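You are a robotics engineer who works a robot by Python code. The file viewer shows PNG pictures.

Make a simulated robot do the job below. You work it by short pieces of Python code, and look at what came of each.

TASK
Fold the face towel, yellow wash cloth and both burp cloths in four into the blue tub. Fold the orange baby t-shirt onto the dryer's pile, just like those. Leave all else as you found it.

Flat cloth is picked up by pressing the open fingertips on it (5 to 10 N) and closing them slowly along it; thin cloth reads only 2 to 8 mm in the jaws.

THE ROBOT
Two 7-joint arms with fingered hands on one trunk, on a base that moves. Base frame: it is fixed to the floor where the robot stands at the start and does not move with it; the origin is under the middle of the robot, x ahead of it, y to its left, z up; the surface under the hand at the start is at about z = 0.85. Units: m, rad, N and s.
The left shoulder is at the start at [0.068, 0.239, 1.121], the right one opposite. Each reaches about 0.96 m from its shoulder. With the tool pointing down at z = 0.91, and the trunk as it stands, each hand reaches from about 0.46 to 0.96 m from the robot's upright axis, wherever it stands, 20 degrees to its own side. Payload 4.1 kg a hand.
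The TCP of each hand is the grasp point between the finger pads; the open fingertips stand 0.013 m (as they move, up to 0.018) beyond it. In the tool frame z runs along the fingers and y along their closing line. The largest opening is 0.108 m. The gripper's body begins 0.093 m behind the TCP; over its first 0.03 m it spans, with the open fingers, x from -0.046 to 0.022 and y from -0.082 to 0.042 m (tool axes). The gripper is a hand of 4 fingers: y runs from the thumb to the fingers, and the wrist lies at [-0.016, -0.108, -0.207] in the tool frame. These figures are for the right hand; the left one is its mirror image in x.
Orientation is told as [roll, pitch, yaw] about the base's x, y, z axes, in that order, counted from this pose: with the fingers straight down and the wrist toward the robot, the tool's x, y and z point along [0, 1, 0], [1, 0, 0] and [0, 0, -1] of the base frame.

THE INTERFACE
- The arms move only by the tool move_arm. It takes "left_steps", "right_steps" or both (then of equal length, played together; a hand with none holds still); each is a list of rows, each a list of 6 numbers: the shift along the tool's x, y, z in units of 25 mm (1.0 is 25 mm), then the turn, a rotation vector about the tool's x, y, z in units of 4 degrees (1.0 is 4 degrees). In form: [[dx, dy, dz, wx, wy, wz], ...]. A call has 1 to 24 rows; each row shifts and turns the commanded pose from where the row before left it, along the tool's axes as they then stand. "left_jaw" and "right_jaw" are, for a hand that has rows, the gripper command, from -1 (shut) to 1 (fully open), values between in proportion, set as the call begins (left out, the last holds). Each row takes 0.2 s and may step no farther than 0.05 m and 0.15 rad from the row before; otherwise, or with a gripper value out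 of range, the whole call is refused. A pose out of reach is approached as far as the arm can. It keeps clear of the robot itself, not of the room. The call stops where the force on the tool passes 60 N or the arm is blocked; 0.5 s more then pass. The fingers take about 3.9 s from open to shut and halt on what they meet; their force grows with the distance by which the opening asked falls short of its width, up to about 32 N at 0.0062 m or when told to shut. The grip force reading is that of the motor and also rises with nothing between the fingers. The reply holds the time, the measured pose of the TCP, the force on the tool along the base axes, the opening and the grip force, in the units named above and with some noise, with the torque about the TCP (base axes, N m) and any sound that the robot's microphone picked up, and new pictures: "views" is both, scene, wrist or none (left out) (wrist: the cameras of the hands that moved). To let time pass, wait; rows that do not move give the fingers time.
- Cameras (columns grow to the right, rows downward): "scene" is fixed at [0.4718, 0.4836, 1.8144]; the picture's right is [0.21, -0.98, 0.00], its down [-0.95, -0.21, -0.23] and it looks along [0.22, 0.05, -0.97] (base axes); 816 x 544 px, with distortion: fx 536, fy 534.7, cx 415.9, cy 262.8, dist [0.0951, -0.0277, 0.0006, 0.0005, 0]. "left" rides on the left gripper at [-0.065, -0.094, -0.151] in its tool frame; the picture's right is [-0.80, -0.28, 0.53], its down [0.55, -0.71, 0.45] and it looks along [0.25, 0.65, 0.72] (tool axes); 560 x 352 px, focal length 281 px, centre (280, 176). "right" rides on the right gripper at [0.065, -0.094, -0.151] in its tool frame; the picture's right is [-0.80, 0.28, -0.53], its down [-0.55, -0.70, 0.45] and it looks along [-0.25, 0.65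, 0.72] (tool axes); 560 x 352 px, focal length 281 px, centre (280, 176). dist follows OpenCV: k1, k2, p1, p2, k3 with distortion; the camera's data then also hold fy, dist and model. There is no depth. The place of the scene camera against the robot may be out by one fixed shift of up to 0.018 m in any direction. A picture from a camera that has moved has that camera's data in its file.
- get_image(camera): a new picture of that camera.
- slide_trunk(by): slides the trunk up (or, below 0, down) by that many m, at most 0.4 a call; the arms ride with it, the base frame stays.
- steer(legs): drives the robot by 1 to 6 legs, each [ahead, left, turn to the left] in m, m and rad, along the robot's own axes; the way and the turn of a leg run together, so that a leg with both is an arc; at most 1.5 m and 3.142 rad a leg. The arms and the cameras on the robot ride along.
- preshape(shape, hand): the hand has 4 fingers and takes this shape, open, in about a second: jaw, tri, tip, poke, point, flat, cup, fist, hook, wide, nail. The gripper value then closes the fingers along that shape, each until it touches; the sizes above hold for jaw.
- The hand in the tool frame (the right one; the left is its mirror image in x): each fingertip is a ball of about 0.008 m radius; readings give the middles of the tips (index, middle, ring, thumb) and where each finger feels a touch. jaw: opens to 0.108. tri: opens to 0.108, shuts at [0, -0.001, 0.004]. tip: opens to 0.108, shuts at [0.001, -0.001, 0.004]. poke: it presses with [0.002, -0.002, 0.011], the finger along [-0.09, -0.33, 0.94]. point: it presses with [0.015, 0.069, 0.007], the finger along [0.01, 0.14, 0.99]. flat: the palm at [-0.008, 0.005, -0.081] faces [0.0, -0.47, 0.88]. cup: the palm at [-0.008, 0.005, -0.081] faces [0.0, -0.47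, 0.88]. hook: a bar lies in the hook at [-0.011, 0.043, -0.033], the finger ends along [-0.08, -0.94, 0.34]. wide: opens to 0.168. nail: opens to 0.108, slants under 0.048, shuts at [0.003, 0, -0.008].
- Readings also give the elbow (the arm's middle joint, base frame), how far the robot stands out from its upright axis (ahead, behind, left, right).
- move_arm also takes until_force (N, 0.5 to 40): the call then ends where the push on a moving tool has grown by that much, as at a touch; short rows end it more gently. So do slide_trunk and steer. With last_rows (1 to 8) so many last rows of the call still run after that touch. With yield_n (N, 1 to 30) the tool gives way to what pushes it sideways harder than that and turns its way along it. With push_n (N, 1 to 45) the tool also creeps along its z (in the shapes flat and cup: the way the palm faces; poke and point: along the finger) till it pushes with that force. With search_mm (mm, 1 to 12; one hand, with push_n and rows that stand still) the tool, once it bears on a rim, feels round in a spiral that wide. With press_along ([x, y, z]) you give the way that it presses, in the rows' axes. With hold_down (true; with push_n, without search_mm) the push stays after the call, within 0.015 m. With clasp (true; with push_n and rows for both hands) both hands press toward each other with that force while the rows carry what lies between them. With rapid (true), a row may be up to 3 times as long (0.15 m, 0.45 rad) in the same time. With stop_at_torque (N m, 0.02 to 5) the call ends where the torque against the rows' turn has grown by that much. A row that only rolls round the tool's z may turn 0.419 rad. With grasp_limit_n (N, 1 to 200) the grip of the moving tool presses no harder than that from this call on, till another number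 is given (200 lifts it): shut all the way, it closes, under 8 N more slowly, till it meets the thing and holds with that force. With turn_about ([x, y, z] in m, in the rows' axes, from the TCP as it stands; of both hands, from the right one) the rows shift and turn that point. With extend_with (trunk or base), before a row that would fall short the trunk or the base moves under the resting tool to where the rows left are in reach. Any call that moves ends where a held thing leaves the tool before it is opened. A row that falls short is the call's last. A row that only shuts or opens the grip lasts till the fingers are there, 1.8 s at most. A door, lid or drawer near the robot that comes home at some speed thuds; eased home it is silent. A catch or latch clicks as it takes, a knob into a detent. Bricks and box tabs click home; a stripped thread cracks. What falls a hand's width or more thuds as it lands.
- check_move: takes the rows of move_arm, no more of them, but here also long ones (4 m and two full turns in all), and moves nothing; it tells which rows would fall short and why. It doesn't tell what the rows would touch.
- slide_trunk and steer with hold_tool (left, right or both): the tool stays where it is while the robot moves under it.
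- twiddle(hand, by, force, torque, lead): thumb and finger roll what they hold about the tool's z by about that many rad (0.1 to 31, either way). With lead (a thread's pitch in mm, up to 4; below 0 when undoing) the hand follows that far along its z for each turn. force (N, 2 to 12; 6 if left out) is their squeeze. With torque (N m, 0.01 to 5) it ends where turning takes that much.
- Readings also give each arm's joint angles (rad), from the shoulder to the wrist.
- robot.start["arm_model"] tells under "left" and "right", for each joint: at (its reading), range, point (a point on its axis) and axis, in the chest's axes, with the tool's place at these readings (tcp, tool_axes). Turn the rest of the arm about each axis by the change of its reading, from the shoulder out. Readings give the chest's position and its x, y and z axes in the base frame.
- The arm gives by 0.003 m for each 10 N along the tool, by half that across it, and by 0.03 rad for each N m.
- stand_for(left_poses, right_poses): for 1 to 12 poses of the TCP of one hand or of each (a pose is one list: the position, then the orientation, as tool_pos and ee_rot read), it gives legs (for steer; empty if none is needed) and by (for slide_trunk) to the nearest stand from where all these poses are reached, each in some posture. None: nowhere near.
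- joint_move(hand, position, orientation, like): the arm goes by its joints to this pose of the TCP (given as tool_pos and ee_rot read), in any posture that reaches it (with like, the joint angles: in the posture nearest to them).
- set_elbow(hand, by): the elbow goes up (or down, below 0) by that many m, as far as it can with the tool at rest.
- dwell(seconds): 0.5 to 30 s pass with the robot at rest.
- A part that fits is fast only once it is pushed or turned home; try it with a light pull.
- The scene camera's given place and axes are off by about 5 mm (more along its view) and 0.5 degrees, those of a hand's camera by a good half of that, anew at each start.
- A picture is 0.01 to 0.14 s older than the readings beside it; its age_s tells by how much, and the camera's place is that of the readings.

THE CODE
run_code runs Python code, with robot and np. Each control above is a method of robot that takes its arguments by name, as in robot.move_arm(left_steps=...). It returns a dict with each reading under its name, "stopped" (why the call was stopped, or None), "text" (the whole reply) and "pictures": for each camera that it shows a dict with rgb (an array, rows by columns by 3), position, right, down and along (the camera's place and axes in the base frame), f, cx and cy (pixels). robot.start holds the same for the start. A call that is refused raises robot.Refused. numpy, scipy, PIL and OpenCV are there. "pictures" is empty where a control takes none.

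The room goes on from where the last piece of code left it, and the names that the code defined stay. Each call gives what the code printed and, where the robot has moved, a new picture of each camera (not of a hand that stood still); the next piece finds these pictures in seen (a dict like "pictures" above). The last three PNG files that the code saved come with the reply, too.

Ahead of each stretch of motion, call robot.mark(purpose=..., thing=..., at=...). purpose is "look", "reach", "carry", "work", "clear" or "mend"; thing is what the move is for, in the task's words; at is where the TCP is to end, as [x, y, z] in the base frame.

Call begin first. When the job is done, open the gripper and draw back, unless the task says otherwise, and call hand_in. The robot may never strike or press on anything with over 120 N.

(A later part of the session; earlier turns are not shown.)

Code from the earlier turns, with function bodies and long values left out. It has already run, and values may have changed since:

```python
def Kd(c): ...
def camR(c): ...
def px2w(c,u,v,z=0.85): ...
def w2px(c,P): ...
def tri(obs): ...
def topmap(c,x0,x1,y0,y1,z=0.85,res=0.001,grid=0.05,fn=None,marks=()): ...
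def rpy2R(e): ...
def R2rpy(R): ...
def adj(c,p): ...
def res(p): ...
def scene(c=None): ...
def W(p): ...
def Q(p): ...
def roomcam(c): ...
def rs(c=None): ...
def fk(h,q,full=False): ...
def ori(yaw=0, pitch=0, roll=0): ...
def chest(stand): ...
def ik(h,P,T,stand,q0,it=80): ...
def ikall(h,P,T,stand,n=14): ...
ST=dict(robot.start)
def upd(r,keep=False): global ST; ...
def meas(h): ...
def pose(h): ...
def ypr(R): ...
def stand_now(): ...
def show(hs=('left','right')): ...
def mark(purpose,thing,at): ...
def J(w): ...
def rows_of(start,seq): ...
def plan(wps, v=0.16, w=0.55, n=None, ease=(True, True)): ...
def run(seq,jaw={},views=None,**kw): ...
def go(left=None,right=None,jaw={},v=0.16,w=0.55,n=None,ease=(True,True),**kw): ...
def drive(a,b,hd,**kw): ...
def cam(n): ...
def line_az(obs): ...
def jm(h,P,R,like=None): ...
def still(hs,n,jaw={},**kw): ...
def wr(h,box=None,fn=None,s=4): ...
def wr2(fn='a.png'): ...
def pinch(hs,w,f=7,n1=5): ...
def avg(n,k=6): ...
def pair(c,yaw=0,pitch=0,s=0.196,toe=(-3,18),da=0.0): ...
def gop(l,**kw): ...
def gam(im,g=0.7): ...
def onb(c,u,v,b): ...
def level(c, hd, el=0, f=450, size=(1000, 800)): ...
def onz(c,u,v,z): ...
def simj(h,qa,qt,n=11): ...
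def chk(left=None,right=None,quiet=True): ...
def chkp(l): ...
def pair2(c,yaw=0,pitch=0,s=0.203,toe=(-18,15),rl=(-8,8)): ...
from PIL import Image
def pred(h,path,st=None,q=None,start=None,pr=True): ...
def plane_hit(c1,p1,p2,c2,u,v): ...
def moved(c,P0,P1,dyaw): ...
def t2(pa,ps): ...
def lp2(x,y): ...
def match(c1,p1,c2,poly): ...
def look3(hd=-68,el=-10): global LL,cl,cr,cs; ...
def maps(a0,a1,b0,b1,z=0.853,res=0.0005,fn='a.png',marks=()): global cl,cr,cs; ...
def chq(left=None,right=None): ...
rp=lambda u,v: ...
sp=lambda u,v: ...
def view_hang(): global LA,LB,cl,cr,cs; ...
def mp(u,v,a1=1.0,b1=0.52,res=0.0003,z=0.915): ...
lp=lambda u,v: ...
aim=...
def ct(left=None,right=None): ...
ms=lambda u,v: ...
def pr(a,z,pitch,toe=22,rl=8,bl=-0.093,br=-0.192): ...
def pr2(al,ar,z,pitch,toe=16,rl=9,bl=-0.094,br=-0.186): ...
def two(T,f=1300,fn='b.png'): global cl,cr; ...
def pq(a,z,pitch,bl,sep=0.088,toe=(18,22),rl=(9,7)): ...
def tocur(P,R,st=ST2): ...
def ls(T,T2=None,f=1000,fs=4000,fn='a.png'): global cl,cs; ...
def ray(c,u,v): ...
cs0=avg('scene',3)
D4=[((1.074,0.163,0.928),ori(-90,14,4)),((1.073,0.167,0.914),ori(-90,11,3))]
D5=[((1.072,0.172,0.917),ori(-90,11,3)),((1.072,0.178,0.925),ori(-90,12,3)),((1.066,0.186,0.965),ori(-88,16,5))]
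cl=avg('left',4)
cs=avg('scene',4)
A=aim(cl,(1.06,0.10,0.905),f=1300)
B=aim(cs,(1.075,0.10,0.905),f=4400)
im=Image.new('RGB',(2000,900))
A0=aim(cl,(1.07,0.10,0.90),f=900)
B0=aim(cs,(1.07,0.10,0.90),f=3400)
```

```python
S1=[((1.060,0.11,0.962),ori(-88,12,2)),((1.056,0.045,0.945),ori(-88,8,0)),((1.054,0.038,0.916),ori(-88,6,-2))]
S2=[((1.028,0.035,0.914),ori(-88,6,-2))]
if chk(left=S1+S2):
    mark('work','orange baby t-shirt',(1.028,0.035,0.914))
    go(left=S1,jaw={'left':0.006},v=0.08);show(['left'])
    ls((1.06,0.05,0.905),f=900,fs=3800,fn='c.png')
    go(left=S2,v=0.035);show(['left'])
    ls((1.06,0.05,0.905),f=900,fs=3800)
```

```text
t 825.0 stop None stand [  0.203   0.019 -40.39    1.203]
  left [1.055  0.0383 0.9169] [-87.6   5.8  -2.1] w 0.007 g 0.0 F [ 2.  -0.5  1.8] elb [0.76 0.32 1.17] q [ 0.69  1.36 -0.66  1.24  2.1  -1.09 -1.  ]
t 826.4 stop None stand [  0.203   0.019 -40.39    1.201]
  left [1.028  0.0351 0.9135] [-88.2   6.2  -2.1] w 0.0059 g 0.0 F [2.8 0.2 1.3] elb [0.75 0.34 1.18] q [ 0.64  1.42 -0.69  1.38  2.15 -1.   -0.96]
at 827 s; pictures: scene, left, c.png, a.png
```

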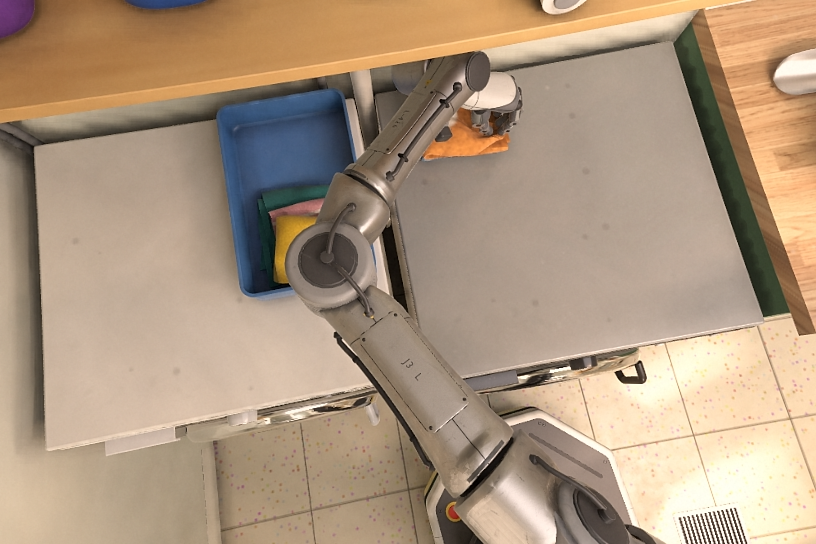

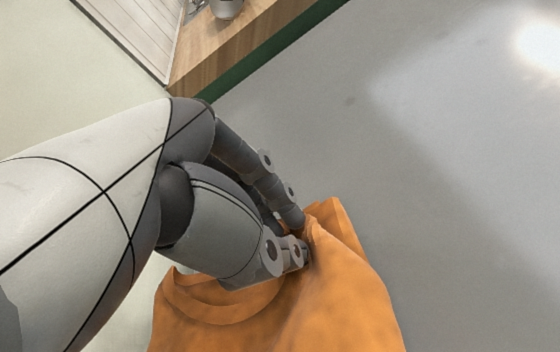

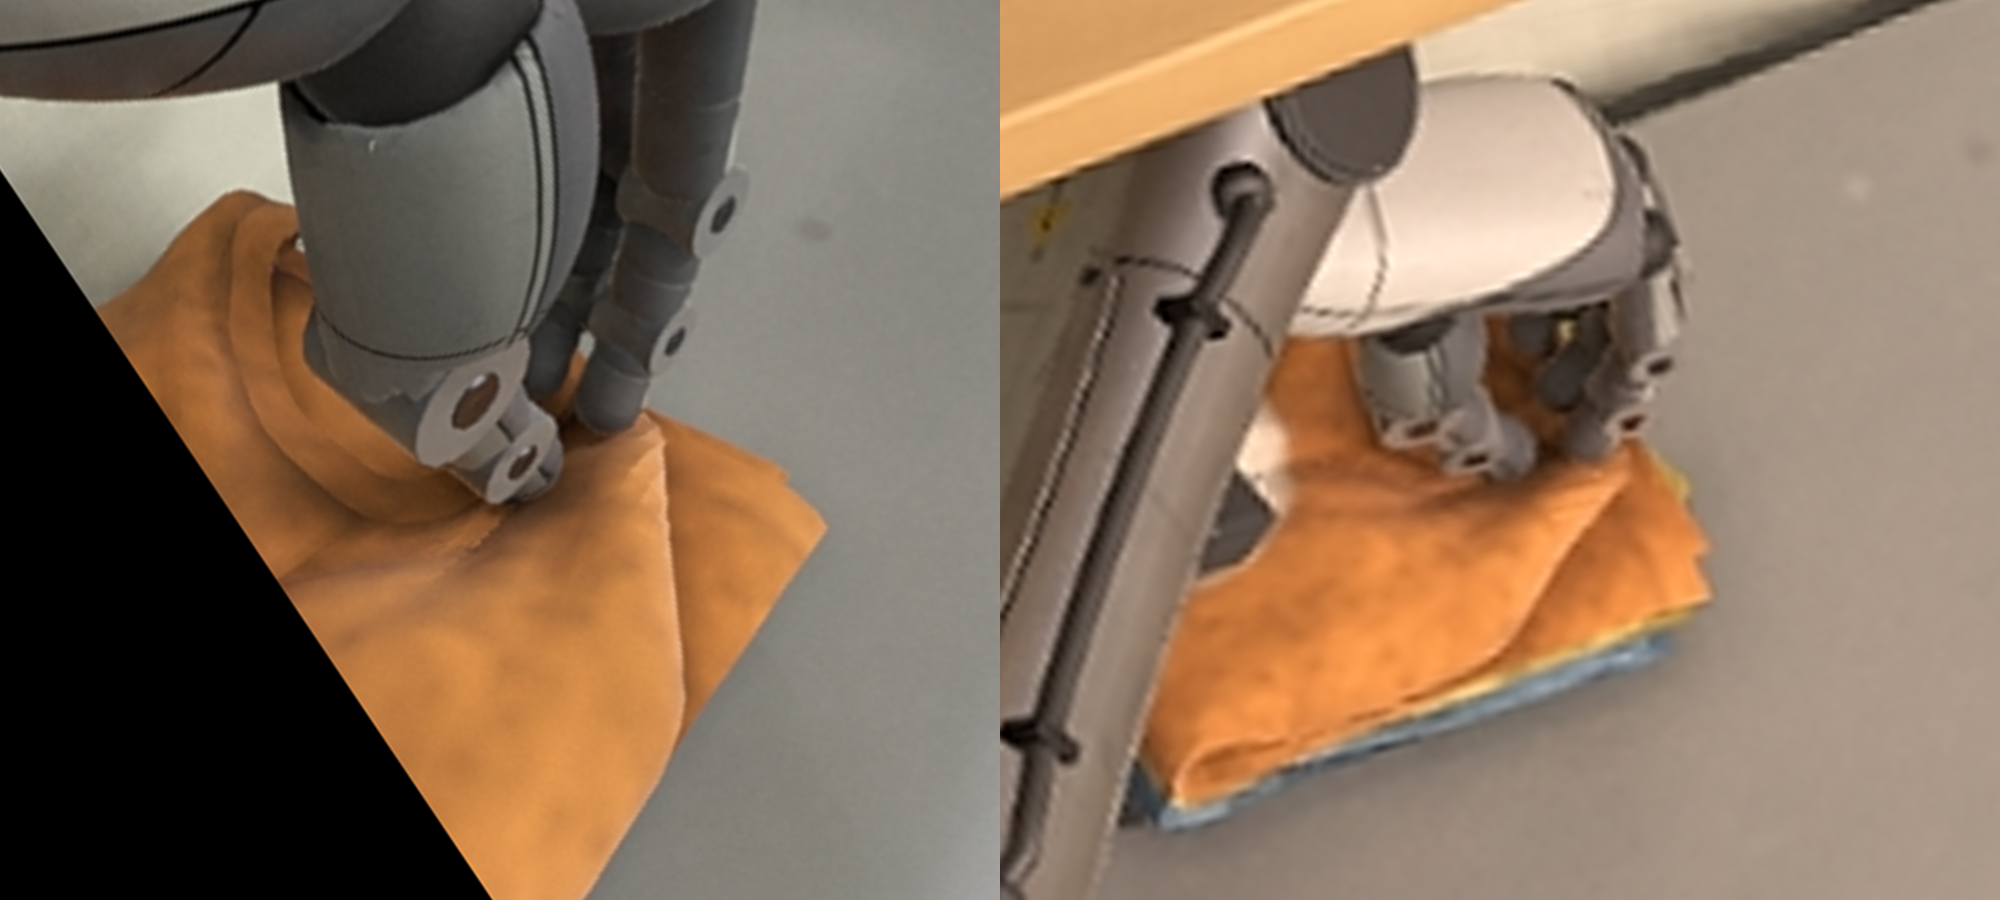

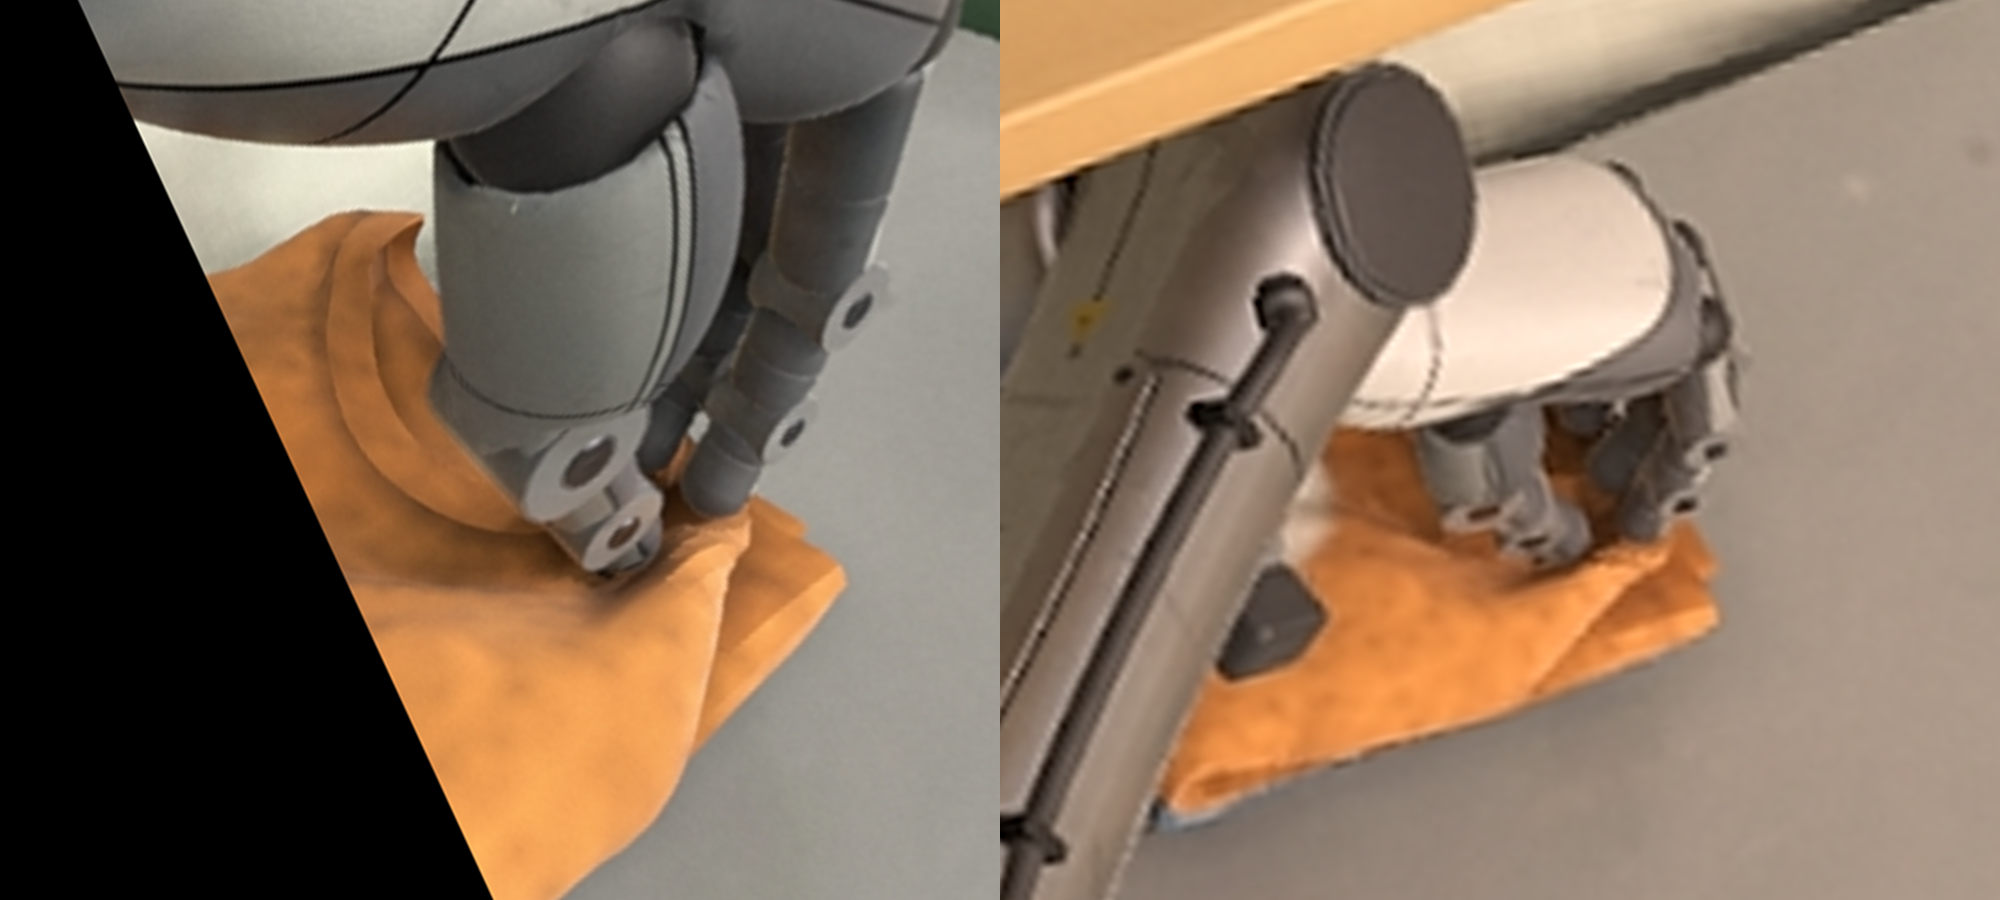

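```python
S3=[((1.028,0.036,0.94),ori(-88,7,-1)),((1.03,0.10,0.97),ori(-88,12,2)),((1.035,0.19,0.975),ori(-88,16,4))]
if chk(left=S3):
    mark('clear','orange baby t-shirt',(1.035,0.19,0.975))
    go(left=S3,v=0.09);show(['left'])
    ls((1.07,0.09,0.905),f=1100,fs=3800)
    topmap(cs,0.94,1.22,-0.1,0.27,z=0.905,res=0.0004,fn='b.png')
```

```text
t 830.2 stop None stand [  0.203   0.019 -40.39    1.202]
  left [1.0342 0.1896 0.9751] [-88.   15.9   4.4] w 0.007 g 0.1 F [ 1.1 -0.8  0.8] elb [0.7  0.41 1.24] q [ 0.25  1.66 -0.42  1.22  2.63 -1.1  -1.46]
at 830 s; pictures: scene, left, a.png, b.png
```

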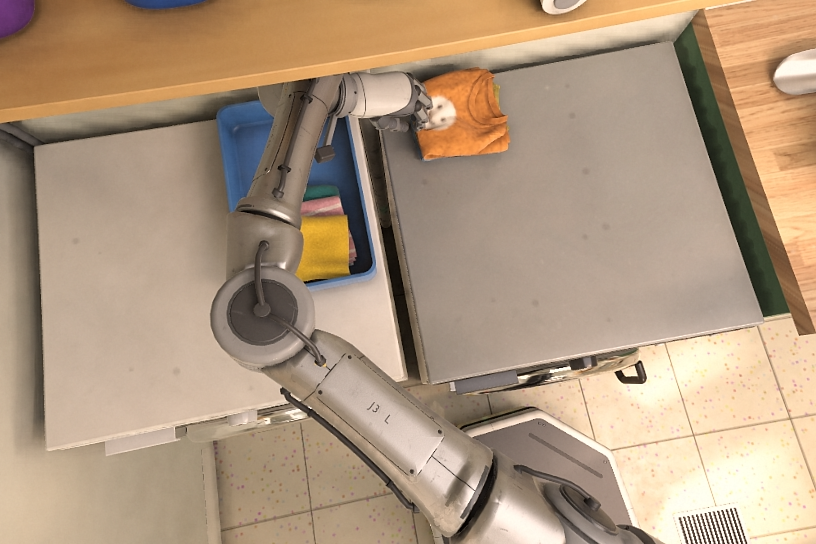

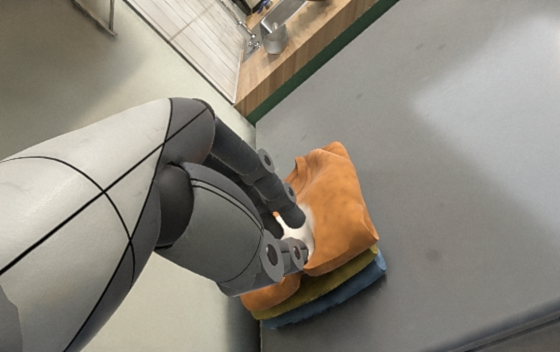

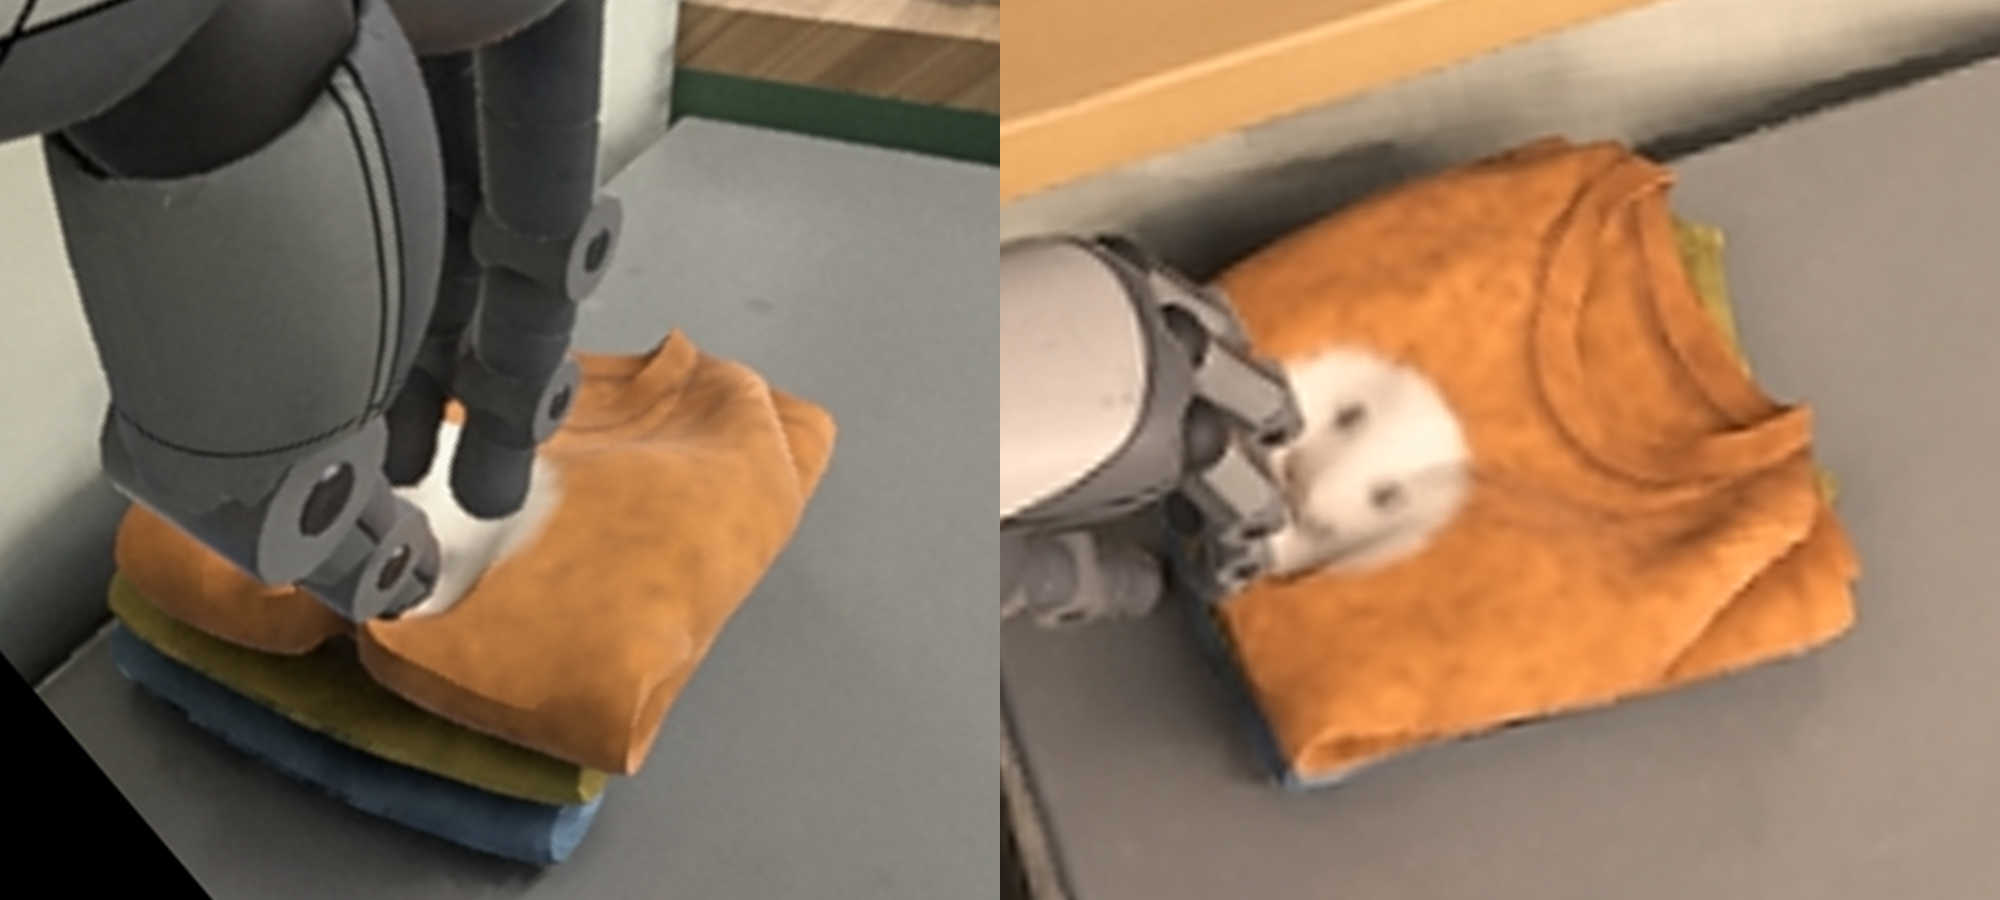

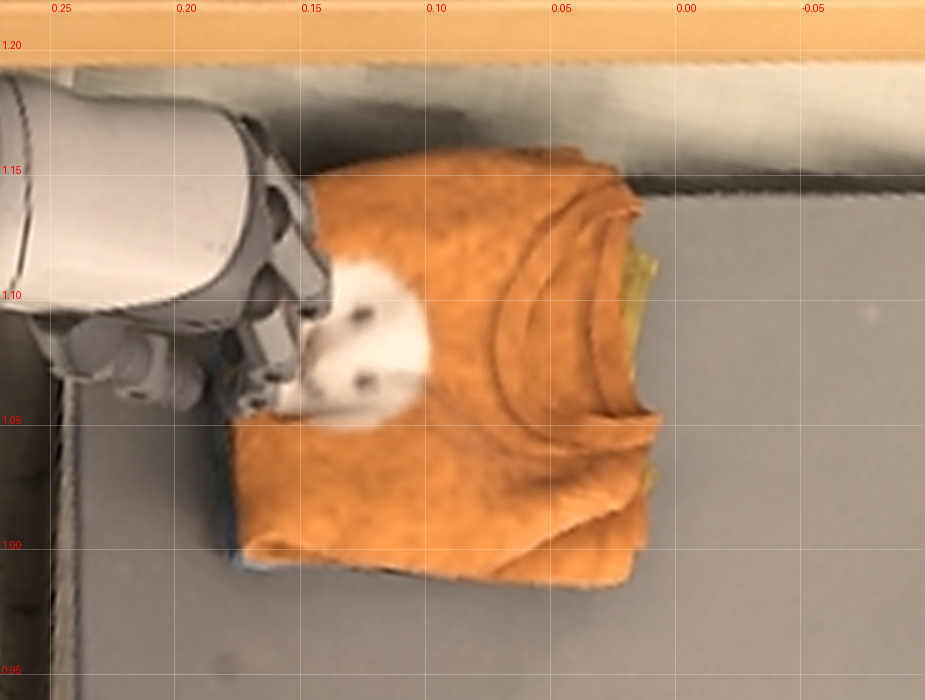

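```python
A1=aim(cl,(1.07,0.09,0.905),f=1100)
def onb(c,u,v,b):
    r=ray(c,u,v);p=np.array(c['position']);return np.round(p+r*(b-p[1])/r[1],3)
print('kink top (before)',onb(A,300,600,0.172),'kink under',onb(A,310,668,0.175))
for nm,uv in (('far fold top',(135,503)),('far fold under',(122,570)),('yellow far',(110,600)),('blue far',(112,660)),('near fold top',(650,680)),('near fold under',(630,772)),('yellow near',(590,803)),('blue near',(555,862))):
    print(nm,onb(A1,*uv,0.175))
im=Image.new('RGB',(1850,800))
im.paste(topmap(cs0,0.9,1.22,-0.1,0.27,z=0.86,res=0.0004),(0,0));im.paste(topmap(cs,0.9,1.22,-0.1,0.27,z=0.86,res=0.0004),(925,0));im.save('a.png')
```

```text
kink top (before) [1.071 0.172 0.921] kink under [1.069 0.175 0.908]
far fold top [1.124 0.175 0.926]
far fold under [1.135 0.175 0.9  ]
yellow far [1.143 0.175 0.887]
blue far [1.149 0.175 0.861]
near fold top [0.994 0.175 0.93 ]
near fold under [0.996 0.175 0.901]
yellow near [1.004 0.175 0.886]
blue near [1.012 0.175 0.859]
at 830 s; pictures: a.png
```

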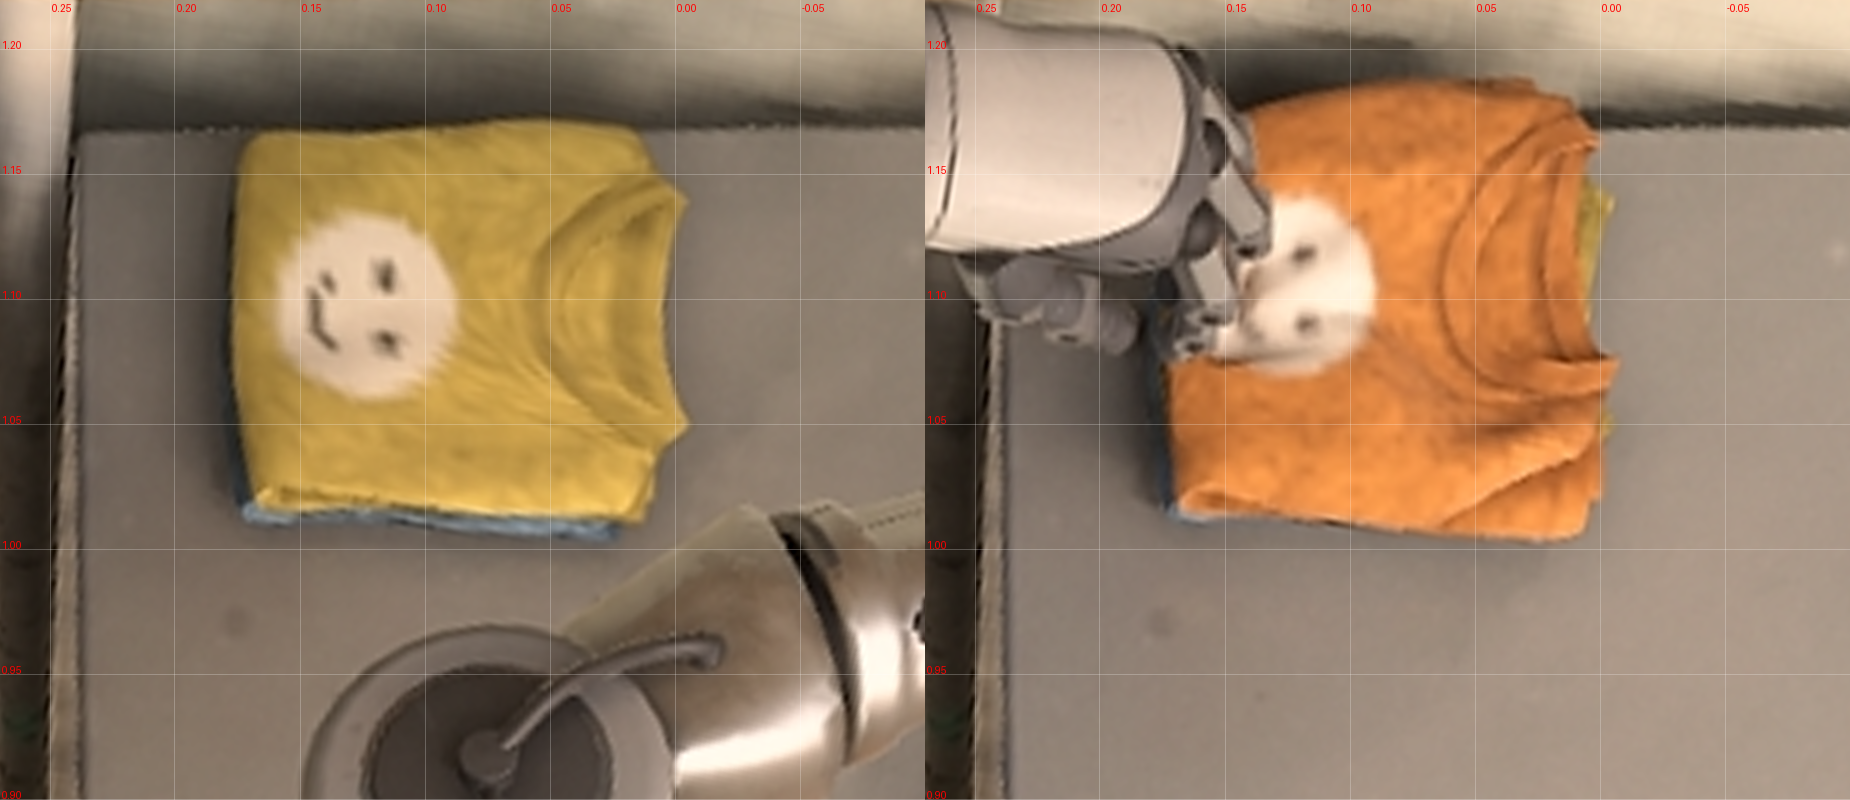

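```python
Pr,Rr0=meas('right')
L=[((0.94,0.13,0.985),ori(-80,16,3)),((0.82,0.0,1.0),ori(-66,14,0)),((0.73,-0.11,1.02),ori(-55,12,0))]
Rr=[(Pr,Rr0)]*3
pred('left',L)
if chk(left=L,right=Rr):
    mark('clear','orange baby t-shirt',(0.73,-0.11,1.02))
    go(left=L,right=Rr,jaw={'left':0.108,'right':0.108},v=0.13);show(['left','right'])
    cs=avg('scene',4)
    topmap(cs,0.76,1.22,-0.06,0.56,z=0.88,res=0.0004,fn='a.png')
    im=Image.new('RGB',(1632,544));im.paste(Image.fromarray(robot.start['pictures']['scene']['rgb']),(0,0));im.paste(Image.fromarray(cs['rgb']),(816,0));im.save('b.png')
```

```text
left [-0.86  1.79  0.58  1.76  2.64 -0.62 -1.2 ] 0.0002 elb [0.65 0.45 1.29] wr [0.92 0.29 1.15]
left [-0.82  1.78  0.38  2.38  0.69 -0.32  0.9 ] 0.0001 elb [0.65 0.45 1.29] wr [0.77 0.15 1.17]
left [-0.69  2.45  0.17  2.46 -0.11 -0.62  2.32] 0.0206 elb [0.69 0.26 1.44] wr [0.67 0.02 1.2 ]
t 835.1 stop None stand [  0.203   0.019 -40.39    1.203]
  left [ 0.7304 -0.1094  1.0207] [-55.   11.9  -0.2] w 0.108 g 0.1 F [0.2 1.3 0.5] elb [0.7  0.28 1.42] q [-0.74  2.38  0.25  2.51 -0.02 -0.64  2.19]
  right [ 0.5229 -0.4581  0.9792] [-22.3   7.    0.2] w 0.1045 g 0.1 F [-0.3  1.1  0.7] elb [ 0.15 -0.58  1.36] q [ 1.82  1.2  -2.24  2.41  0.27 -0.84  1.94]
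at 835 s; pictures: scene, right, left, a.png, b.png
```

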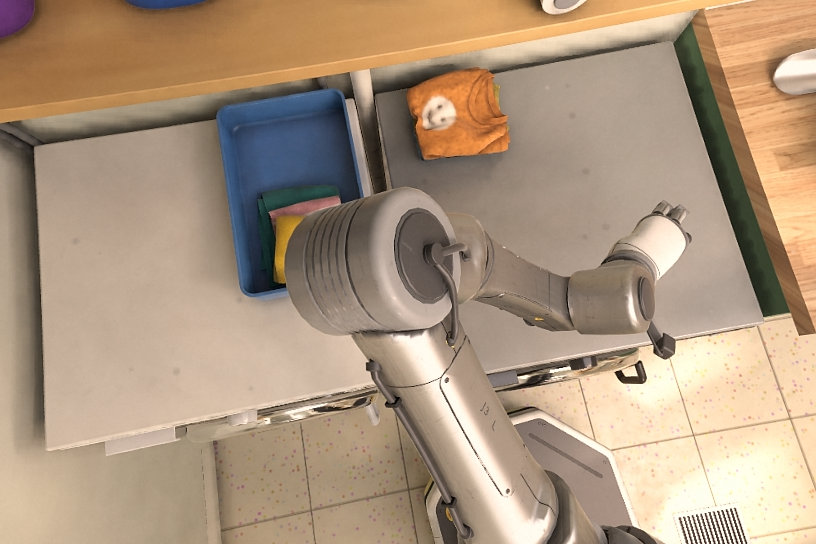

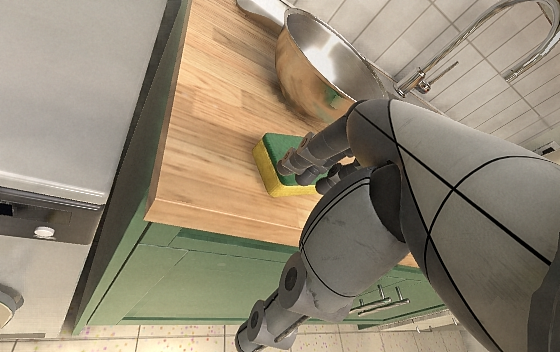

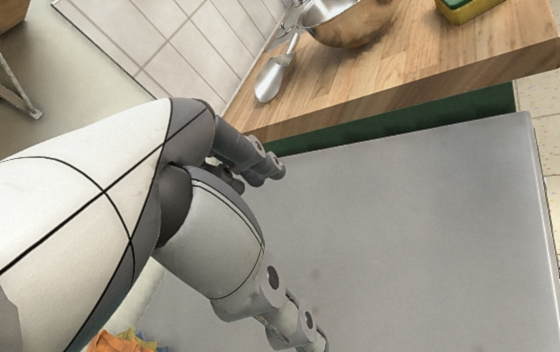

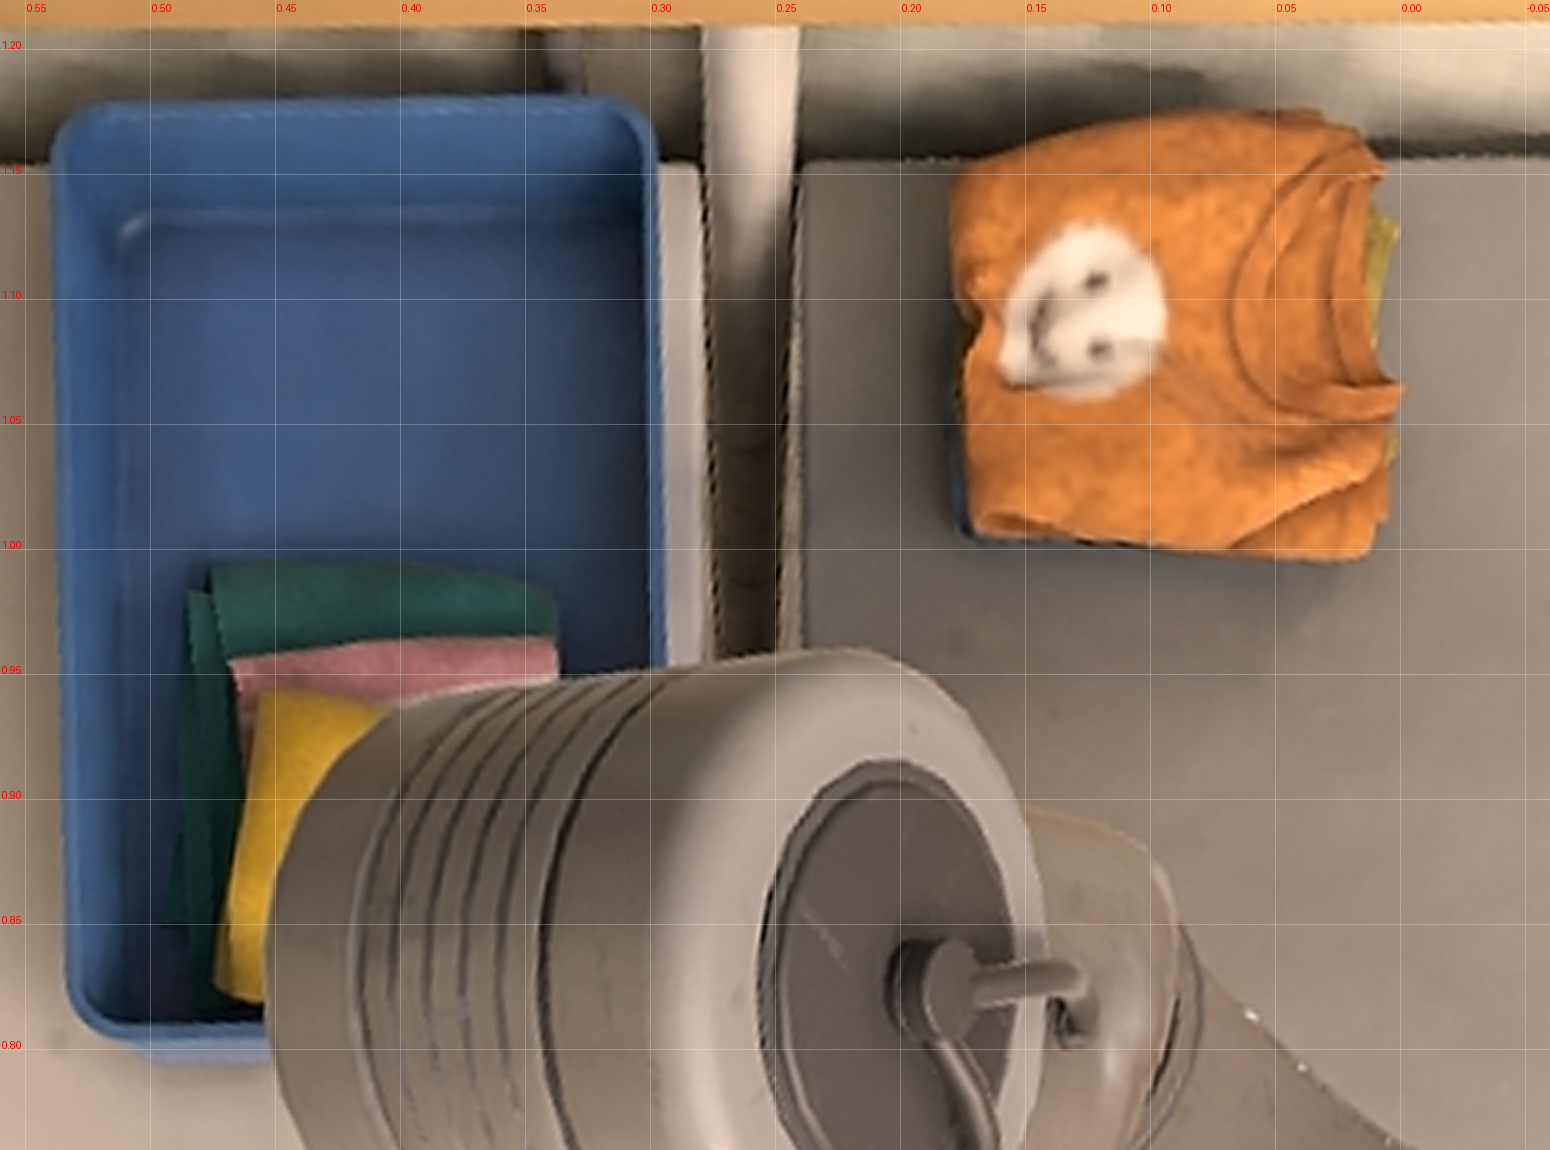

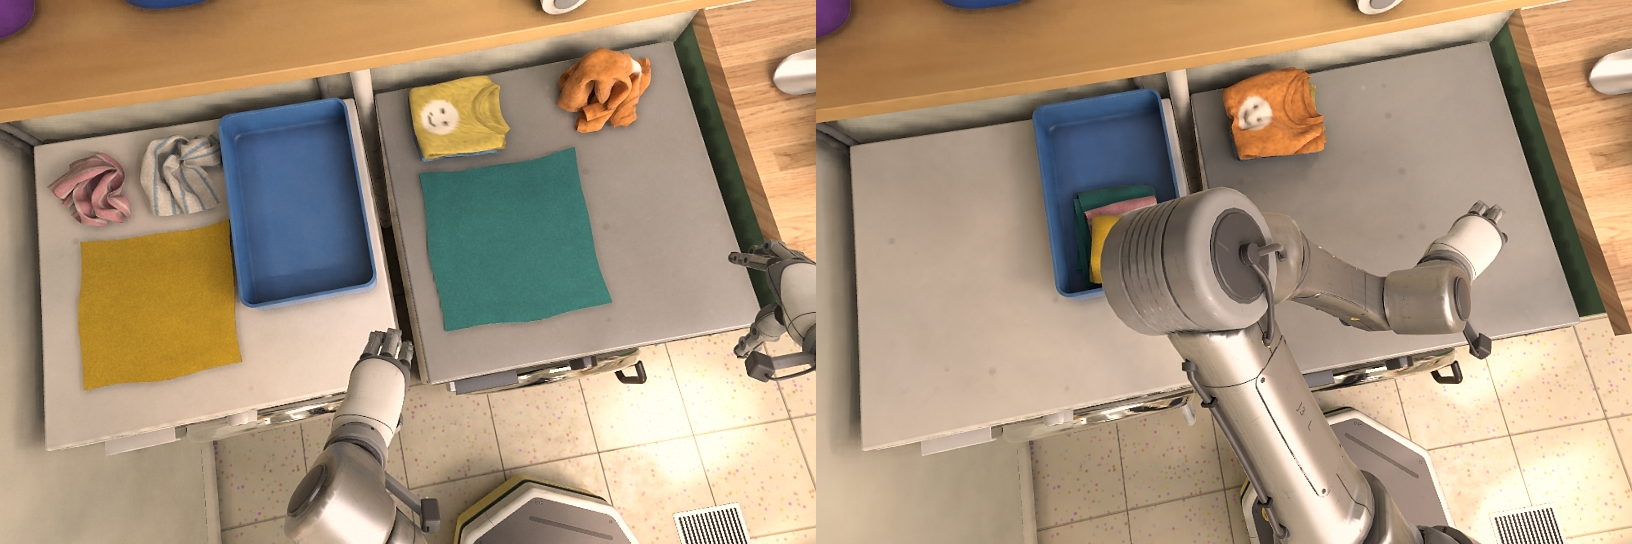

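Request:
hand_in()

```text
Handed in.
```

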